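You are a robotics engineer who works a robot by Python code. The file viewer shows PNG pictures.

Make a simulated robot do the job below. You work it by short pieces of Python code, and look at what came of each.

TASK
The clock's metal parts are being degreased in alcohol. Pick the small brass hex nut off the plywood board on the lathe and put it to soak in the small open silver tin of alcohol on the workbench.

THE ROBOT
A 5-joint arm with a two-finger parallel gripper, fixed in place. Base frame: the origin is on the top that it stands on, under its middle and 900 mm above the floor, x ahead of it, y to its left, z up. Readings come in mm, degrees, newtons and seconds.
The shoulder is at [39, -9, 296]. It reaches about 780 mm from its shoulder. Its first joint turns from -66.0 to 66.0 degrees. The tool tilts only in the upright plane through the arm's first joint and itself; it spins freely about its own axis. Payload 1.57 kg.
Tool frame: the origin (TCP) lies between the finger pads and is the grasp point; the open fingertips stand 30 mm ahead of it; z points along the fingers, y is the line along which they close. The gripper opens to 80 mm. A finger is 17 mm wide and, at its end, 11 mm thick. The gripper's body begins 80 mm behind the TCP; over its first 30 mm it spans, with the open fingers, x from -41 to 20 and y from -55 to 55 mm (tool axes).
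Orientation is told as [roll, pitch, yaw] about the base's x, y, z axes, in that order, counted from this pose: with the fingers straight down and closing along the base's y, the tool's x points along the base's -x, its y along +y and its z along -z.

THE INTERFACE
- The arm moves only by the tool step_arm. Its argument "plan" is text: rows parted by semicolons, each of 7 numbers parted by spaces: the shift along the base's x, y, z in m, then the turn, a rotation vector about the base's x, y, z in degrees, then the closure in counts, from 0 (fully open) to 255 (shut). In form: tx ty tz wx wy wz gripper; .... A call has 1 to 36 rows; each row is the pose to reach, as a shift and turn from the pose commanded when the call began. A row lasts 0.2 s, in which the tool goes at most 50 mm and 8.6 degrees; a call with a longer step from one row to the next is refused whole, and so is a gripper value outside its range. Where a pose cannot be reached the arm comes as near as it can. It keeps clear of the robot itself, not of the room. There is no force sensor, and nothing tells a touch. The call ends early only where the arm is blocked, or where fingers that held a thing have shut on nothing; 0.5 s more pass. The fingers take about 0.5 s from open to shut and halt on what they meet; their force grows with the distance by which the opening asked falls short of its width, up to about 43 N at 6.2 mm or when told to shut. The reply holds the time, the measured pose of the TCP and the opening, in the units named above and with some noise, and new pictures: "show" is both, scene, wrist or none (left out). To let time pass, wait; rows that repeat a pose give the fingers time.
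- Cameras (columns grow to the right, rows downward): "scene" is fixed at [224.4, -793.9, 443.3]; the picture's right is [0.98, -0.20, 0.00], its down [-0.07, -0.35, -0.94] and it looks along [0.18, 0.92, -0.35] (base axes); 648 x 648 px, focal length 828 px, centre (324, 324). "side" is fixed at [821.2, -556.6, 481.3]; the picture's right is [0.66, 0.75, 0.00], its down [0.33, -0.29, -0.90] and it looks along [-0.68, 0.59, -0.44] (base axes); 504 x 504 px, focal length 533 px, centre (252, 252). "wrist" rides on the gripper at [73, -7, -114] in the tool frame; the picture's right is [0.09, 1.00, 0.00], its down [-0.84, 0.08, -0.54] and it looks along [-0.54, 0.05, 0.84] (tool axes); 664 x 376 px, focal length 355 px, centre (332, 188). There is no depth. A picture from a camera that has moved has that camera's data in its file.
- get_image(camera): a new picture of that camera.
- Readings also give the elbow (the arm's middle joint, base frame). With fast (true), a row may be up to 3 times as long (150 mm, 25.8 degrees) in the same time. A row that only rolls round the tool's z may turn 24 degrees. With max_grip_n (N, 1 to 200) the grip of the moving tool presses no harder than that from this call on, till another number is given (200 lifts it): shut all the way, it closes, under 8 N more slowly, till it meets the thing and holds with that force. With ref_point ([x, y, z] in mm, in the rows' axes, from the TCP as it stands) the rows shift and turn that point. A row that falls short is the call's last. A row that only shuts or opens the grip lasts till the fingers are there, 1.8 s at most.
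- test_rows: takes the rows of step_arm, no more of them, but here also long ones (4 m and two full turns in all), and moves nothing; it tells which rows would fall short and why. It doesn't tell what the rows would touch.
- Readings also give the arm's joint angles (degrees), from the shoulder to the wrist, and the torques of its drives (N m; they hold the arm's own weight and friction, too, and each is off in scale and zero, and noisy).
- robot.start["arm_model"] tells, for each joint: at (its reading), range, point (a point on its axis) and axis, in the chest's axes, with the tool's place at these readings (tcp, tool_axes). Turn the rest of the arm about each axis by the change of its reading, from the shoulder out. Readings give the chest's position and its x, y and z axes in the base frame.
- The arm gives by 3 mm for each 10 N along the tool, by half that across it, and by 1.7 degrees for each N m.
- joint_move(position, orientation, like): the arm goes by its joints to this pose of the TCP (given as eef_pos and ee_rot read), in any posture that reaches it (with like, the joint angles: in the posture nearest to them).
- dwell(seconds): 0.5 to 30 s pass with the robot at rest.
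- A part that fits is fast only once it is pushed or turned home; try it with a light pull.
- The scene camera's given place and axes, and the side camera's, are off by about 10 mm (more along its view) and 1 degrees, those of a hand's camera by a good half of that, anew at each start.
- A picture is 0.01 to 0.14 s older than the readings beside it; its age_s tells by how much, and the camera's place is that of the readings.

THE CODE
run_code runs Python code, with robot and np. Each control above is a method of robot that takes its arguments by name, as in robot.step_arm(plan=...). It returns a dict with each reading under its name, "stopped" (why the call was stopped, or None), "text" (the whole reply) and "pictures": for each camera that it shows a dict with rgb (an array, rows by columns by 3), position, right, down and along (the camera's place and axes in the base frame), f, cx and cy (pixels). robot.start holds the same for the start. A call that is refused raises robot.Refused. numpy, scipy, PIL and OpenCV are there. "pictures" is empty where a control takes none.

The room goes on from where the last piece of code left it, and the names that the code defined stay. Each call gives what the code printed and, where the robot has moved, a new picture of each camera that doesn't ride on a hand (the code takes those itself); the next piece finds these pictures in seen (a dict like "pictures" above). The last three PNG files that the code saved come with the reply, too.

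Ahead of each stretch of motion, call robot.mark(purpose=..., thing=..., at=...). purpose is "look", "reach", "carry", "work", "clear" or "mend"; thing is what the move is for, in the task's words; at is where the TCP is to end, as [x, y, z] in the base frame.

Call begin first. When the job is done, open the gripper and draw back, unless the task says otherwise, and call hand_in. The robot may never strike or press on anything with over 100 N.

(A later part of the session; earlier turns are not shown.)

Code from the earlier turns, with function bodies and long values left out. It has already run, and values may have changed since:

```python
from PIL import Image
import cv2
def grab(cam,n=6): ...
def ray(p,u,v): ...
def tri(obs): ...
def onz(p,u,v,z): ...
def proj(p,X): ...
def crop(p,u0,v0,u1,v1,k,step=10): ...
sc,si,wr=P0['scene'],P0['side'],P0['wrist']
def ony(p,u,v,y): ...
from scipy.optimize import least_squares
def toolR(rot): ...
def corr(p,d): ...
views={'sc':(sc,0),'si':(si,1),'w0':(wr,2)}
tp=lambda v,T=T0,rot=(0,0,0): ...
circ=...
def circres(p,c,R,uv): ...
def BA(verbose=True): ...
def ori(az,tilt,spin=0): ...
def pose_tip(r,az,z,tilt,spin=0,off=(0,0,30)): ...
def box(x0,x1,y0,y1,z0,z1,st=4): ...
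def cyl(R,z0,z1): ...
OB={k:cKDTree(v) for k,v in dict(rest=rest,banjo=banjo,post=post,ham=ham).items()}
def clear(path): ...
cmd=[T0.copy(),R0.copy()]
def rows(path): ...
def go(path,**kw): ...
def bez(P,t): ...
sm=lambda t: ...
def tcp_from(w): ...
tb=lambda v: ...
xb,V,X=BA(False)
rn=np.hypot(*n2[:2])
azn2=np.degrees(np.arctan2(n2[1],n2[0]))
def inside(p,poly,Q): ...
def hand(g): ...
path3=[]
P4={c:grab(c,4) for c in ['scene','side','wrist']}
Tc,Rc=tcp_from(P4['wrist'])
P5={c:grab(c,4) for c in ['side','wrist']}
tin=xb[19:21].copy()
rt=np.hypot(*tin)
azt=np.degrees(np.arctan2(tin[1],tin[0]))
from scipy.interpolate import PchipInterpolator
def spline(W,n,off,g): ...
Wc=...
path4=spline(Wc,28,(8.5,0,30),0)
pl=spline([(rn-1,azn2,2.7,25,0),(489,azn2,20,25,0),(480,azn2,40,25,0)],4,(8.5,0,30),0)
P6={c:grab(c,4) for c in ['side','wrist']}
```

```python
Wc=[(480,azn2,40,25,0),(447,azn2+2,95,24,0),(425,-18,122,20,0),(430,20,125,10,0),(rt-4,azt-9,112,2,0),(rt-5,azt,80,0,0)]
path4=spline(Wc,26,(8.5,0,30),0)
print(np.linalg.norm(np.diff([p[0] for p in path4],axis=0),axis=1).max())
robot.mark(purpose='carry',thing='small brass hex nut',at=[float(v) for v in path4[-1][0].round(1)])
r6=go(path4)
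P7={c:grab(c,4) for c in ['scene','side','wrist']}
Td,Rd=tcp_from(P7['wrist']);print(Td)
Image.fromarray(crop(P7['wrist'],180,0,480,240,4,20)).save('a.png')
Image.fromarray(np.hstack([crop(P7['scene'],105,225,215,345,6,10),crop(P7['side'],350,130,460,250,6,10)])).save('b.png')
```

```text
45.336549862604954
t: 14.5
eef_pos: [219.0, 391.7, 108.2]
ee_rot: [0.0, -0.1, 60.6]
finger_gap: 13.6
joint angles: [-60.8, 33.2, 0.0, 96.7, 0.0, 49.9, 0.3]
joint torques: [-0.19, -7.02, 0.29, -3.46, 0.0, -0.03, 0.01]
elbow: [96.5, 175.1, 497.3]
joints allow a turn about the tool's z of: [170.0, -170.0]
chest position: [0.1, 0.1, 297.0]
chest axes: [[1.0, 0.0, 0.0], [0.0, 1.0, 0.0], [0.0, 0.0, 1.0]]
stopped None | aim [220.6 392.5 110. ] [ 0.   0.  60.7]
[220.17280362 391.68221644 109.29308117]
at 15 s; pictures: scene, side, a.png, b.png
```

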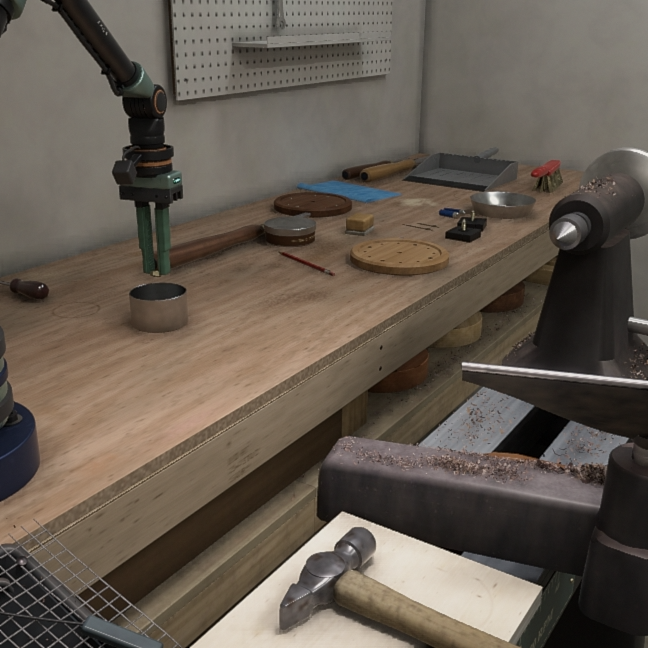

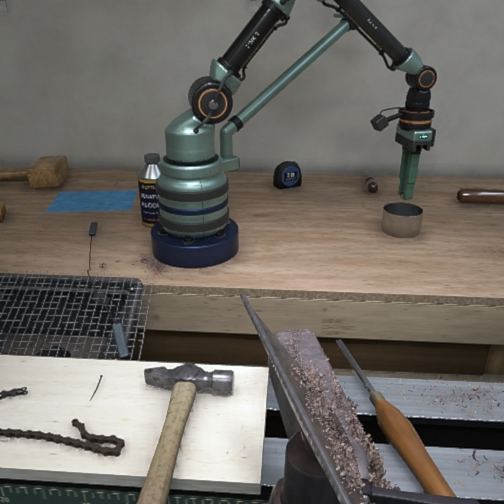

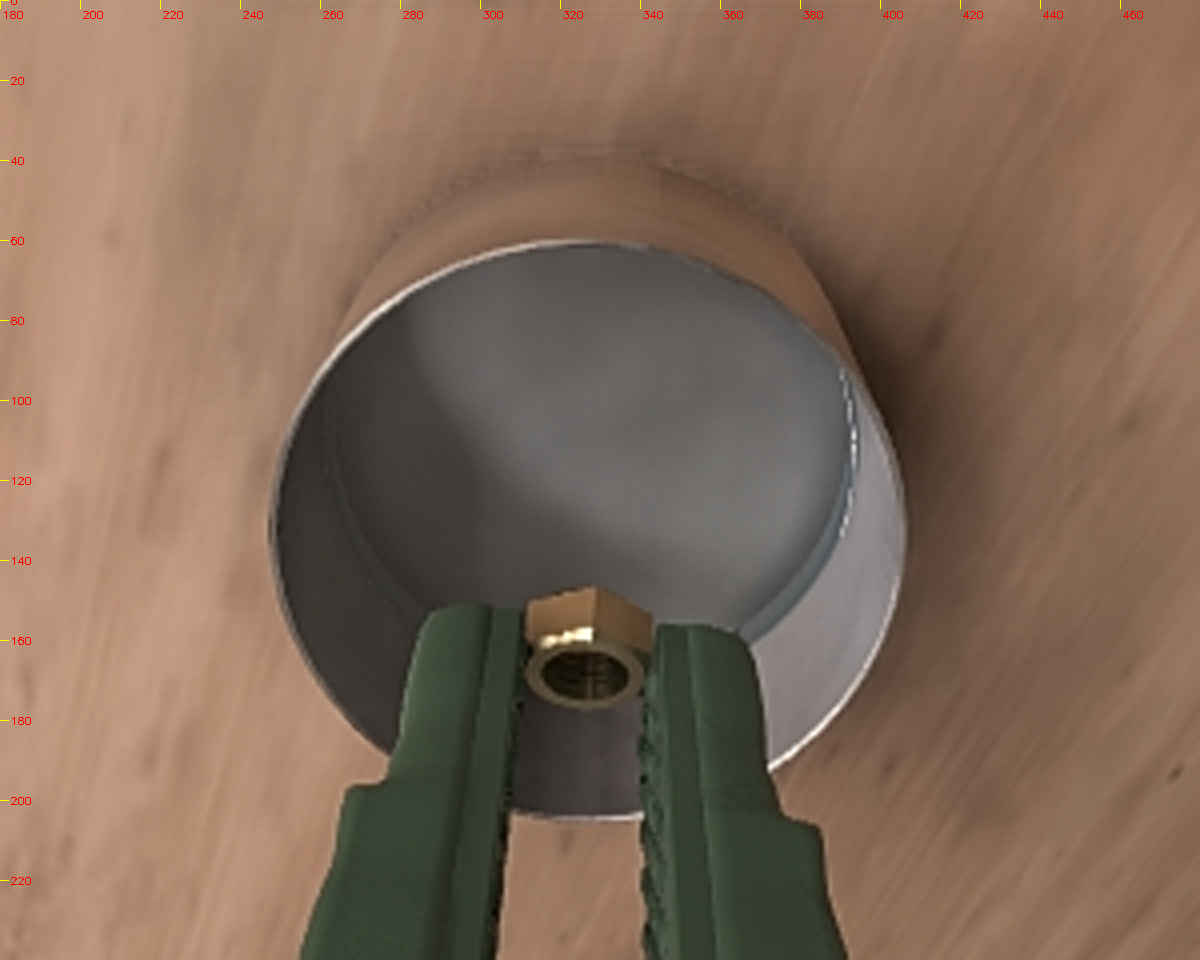

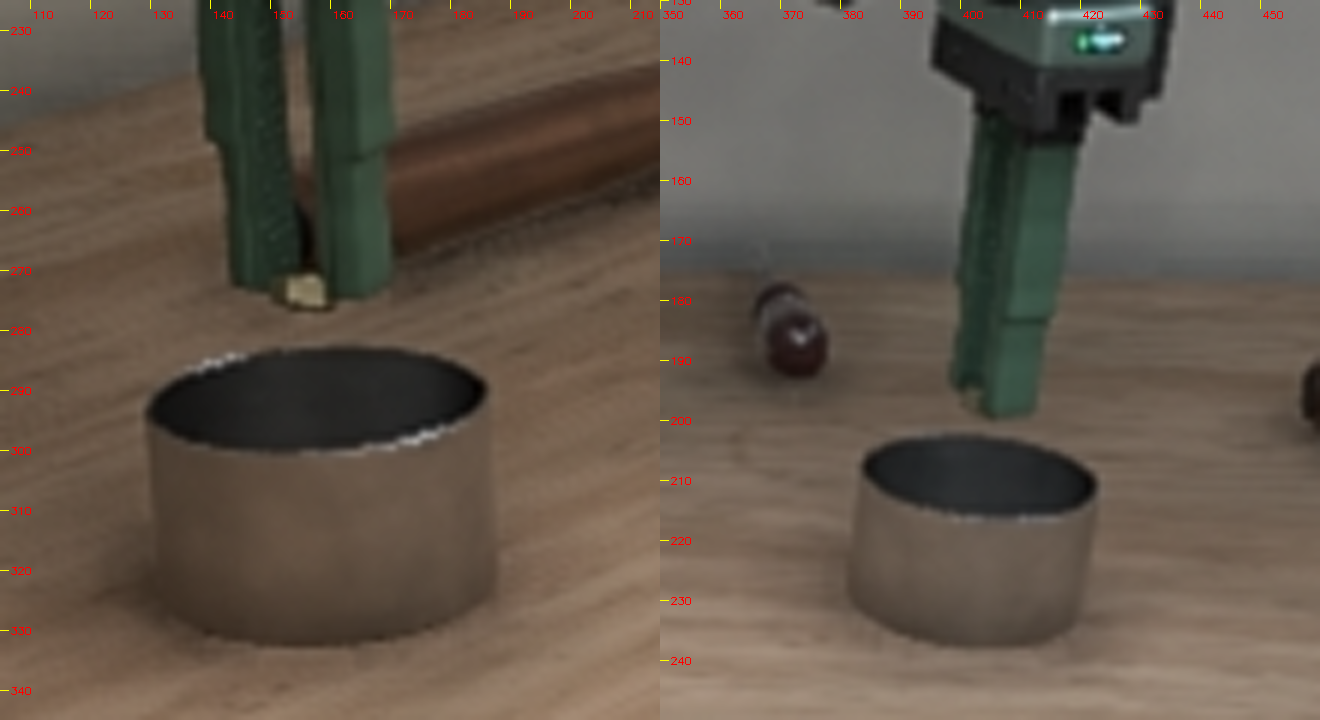

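```python
views['w3']=(P7['wrist'],2)
circ['top']['w3']=[(247,131),(258,95),(280,73),(325,59.6),(365,68.5),(395,97),(406.6,134),(398,167),(375,191.5),(327,205.3),(275,187),(254,162)]
xb,V,X=BA(False)
w3=V['w3'];c=xb[19:21]
for n,uv in dict(liq=[(393.7,111),(391,133),(381,149),(368,161),(272,145.5)],floor=[(390.5,111),(387,131),(378,145),(365,157)]).items():
    o=least_squares(lambda z:circres(w3,np.r_[c,z[0]],xb[22]-.8,uv),[5.]);print(n,o.x,np.round(o.fun,1))
print('tin minus tcp',c-Td[:2])
Image.fromarray(crop(P7['wrist'],330,70,420,180,9,10)).save('a.png')
```

```text
cost 40.01206274304552 
cams [[-3.15 -8.77  1.77 -0.7   0.61 -0.21]
 [-0.26 -5.37 11.14 -0.5  -0.23 -0.22]
 [ 3.33 -8.15 -1.24  0.08 -0.06 -0.49]] 
baseR,tin [ 88.  220.5 392.1  48.5  41.9] [0.9 0.4 0.4 0.8 0.3]
nut [ 482.5 -271.5    8.6] [0.5 0.4 0.5]
c1 [ 515.7 -280.4    0.8] [0.6 0.4 0.4]
c2 [ 377.7 -143.1    0.8] [0.6 0.6 0.4]
rest [ 445.6 -243.8  190.1] [0.5 0.5 0.5]
s1 [ 459.9 -281.1    0.8] [0.5 0.4 0.4]
s2 [ 466.3 -260.9    0.8] [0.5 0.4 0.4]
chis [405.2 -28.5   7.4] [0.8 1.  1.5]
scr1 [545.2 320.6 -37.1] [1.9 4.6 3.2]
scr2 [546.  324.8 -74.2] [1.9 4.6 3.3]
nut2 [ 422.6 -260.4    7.5] [0.5 0.4 0.5]
liq [12.73730421] [-1.4  0.4 -0.1 -0.2  0.6]
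floor [3.53077197] [-2.2 -0.   0.2  0.8]
tin minus tcp [0.30191469 0.45508678]
at 15 s; pictures: a.png
```

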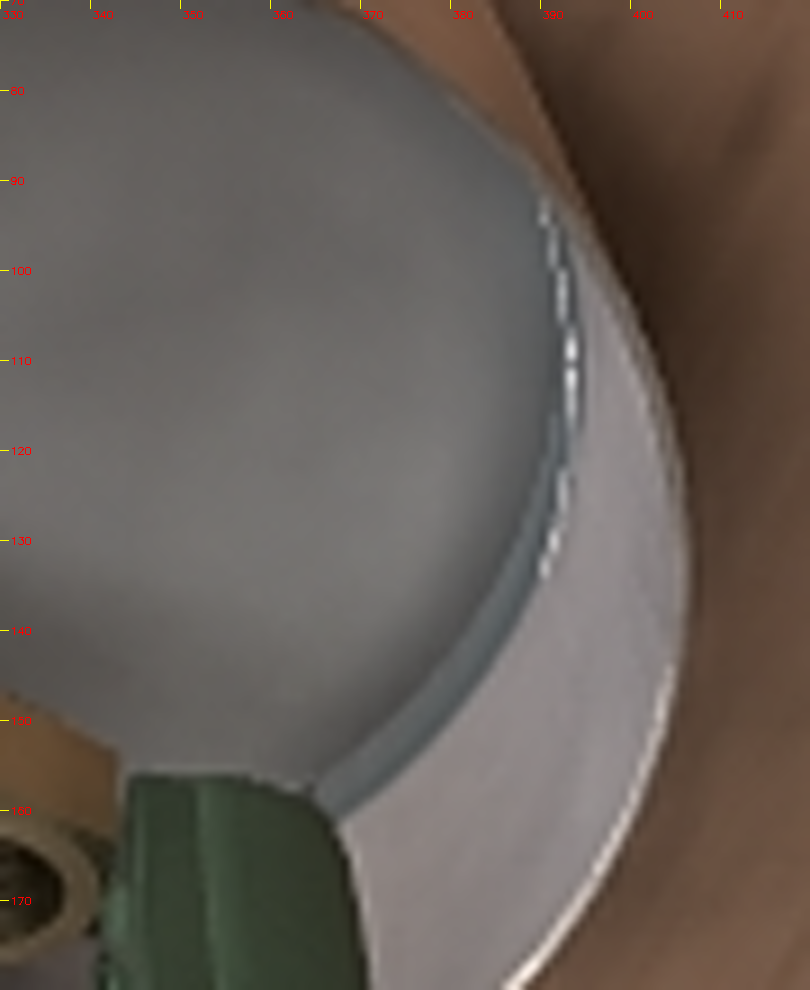

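```python
A=cmd[0].copy();B=A.copy();B[2]=44.0;Rr=cmd[1].copy()
robot.mark(purpose='carry',thing='small brass hex nut',at=[float(v) for v in B.round(1)])
r7=go([(A+(B-A)*sm(i/7),Rr,0) for i in range(1,8)])
P8={c:grab(c,4) for c in ['wrist']}
print(tcp_from(P8['wrist'])[0])
Image.fromarray(crop(P8['wrist'],170,40,490,340,3,20)).save('a.png')
```

```text
t: 16.2
eef_pos: [220.1, 392.5, 42.9]
ee_rot: [0.0, -0.1, 60.6]
finger_gap: 13.6
joint angles: [-60.7, 42.5, 0.0, 96.2, 0.0, 41.1, 0.2]
joint torques: [-0.04, -7.95, 0.26, -3.21, -0.03, -0.11, -0.03]
elbow: [114.1, 202.9, 468.1]
joints allow a turn about the tool's z of: [170.0, -170.0]
chest position: [0.1, 0.1, 297.0]
chest axes: [[1.0, 0.0, 0.0], [0.0, 1.0, 0.0], [0.0, 0.0, 1.0]]
stopped None | aim [220.6 392.5  44. ] [ 0.   0.  60.7]
[220.07839046 392.19660871  43.89117679]
at 16 s; pictures: scene, side, a.png
```

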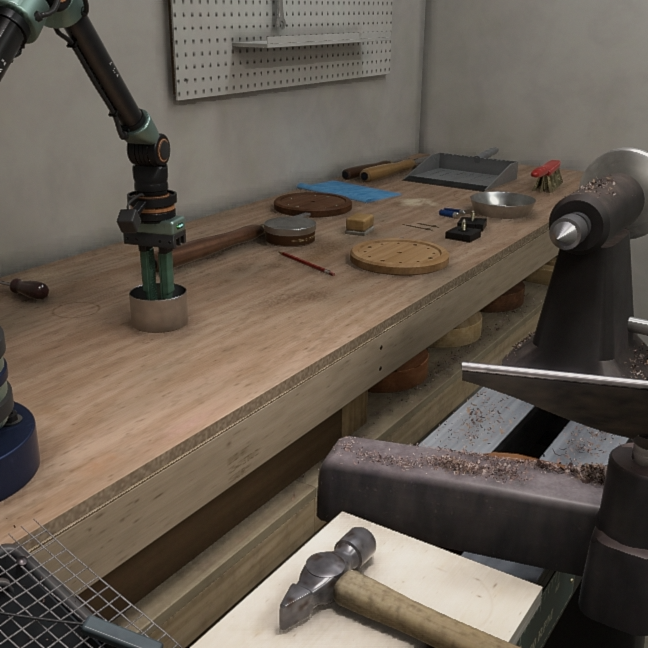

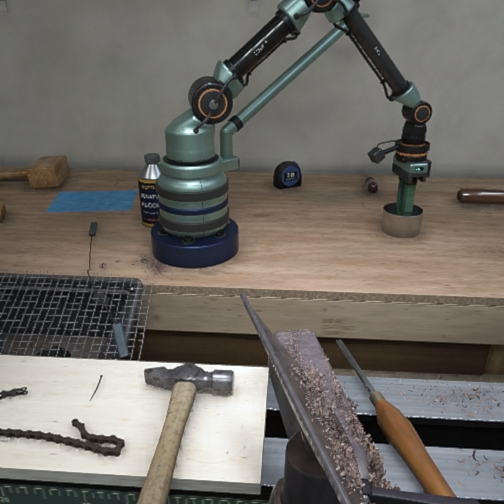

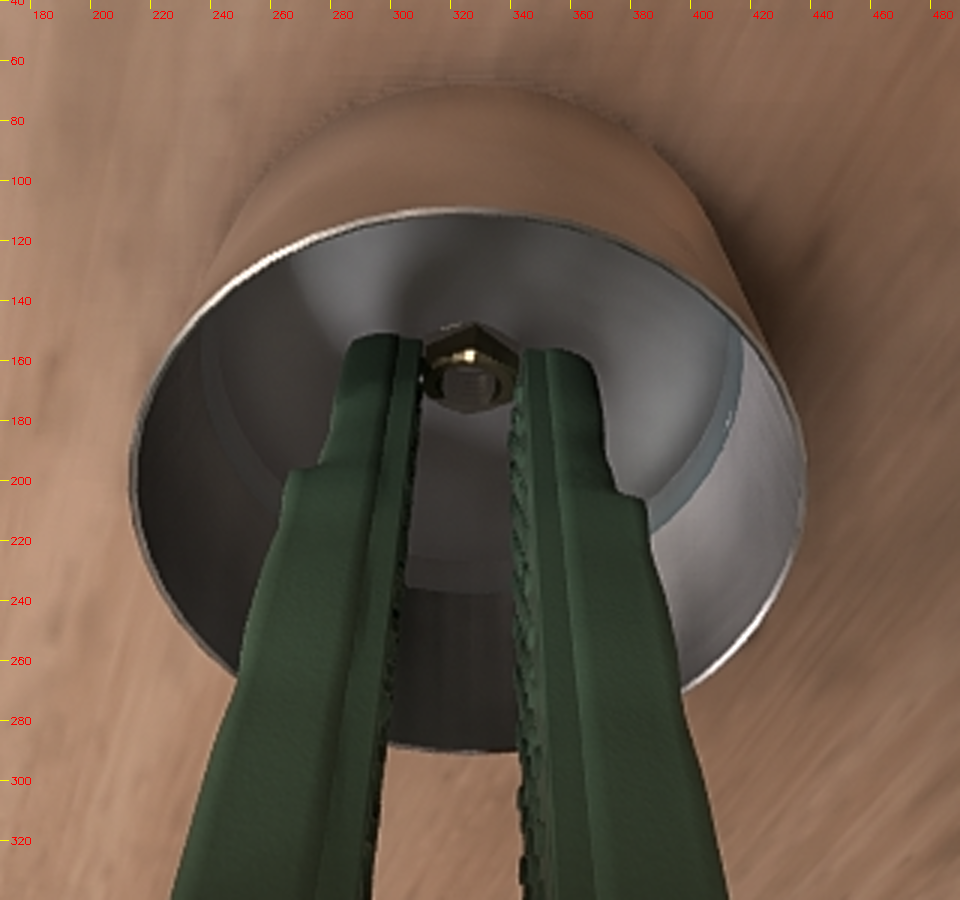

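```python
A=cmd[0].copy();B=A.copy();B[2]=190.
p=[(A.copy(),Rr,26)]
for i in range(1,10):
    T=A+(B-A)*sm(i/9);p.append((T,Rr,26 if T[2]<145 else 80))
robot.mark(purpose='clear',thing='small brass hex nut',at=[float(v) for v in B.round(1)])
r8=go(p)
P9={c:grab(c,4) for c in ['scene','side','wrist']}
Image.fromarray(crop(P9['wrist'],240,0,420,150,6,20)).save('a.png')
Image.fromarray(np.hstack([np.clip(np.abs(P9['scene']['rgb'].astype(int)-sc['rgb'])*4,0,255).astype(np.uint8),cv2.resize(np.clip(np.abs(P9['side']['rgb'].astype(int)-si['rgb'])*4,0,255).astype(np.uint8),(648,648))])).save('b.png')
```

```text
t: 19.1
eef_pos: [218.1, 392.3, 188.4]
ee_rot: [0.0, 0.0, 60.6]
finger_gap: 80.1
joint angles: [-60.9, 24.5, 0.0, 92.7, 0.0, 62.7, 0.4]
joint torques: [-0.44, -7.0, 0.23, -4.16, -0.01, 0.08, 0.01]
elbow: [78.9, 148.7, 520.8]
joints allow a turn about the tool's z of: [170.0, -170.0]
chest position: [0.1, 0.1, 297.0]
chest axes: [[1.0, 0.0, 0.0], [0.0, 1.0, 0.0], [0.0, 0.0, 1.0]]
stopped None | aim [220.6 392.5 190. ] [ 0.   0.  60.7]
at 19 s; pictures: scene, side, a.png, b.png
```

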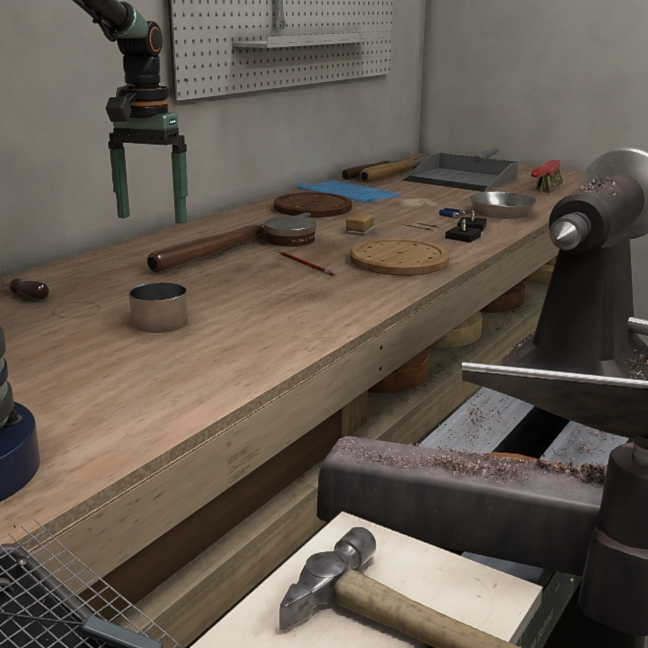

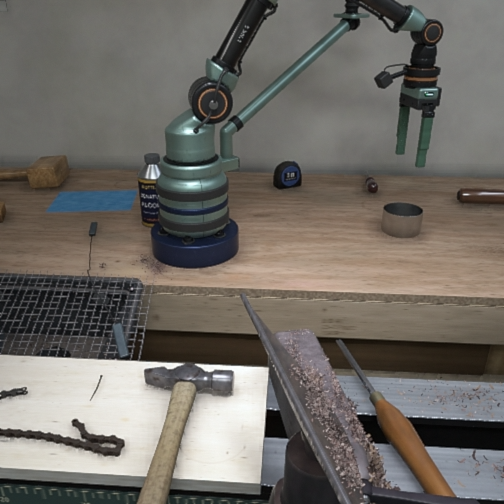

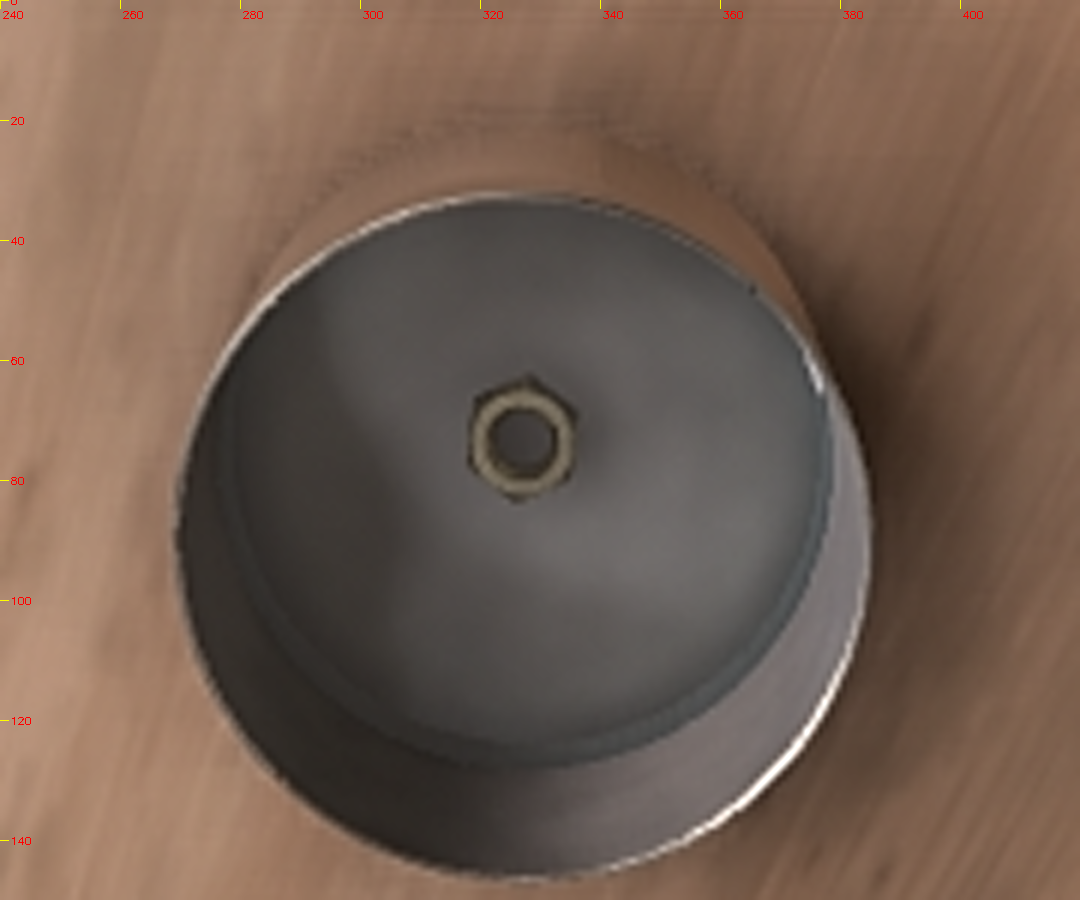

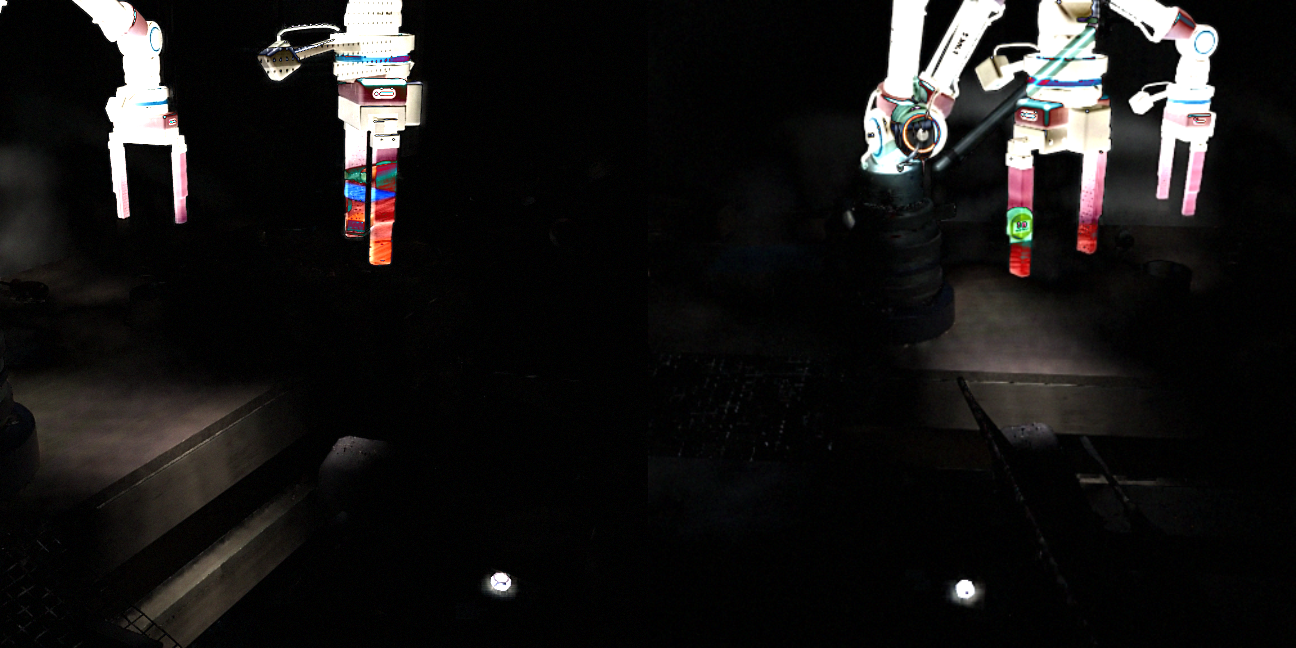

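Request:
hand_in()

```text
Handed in.
```

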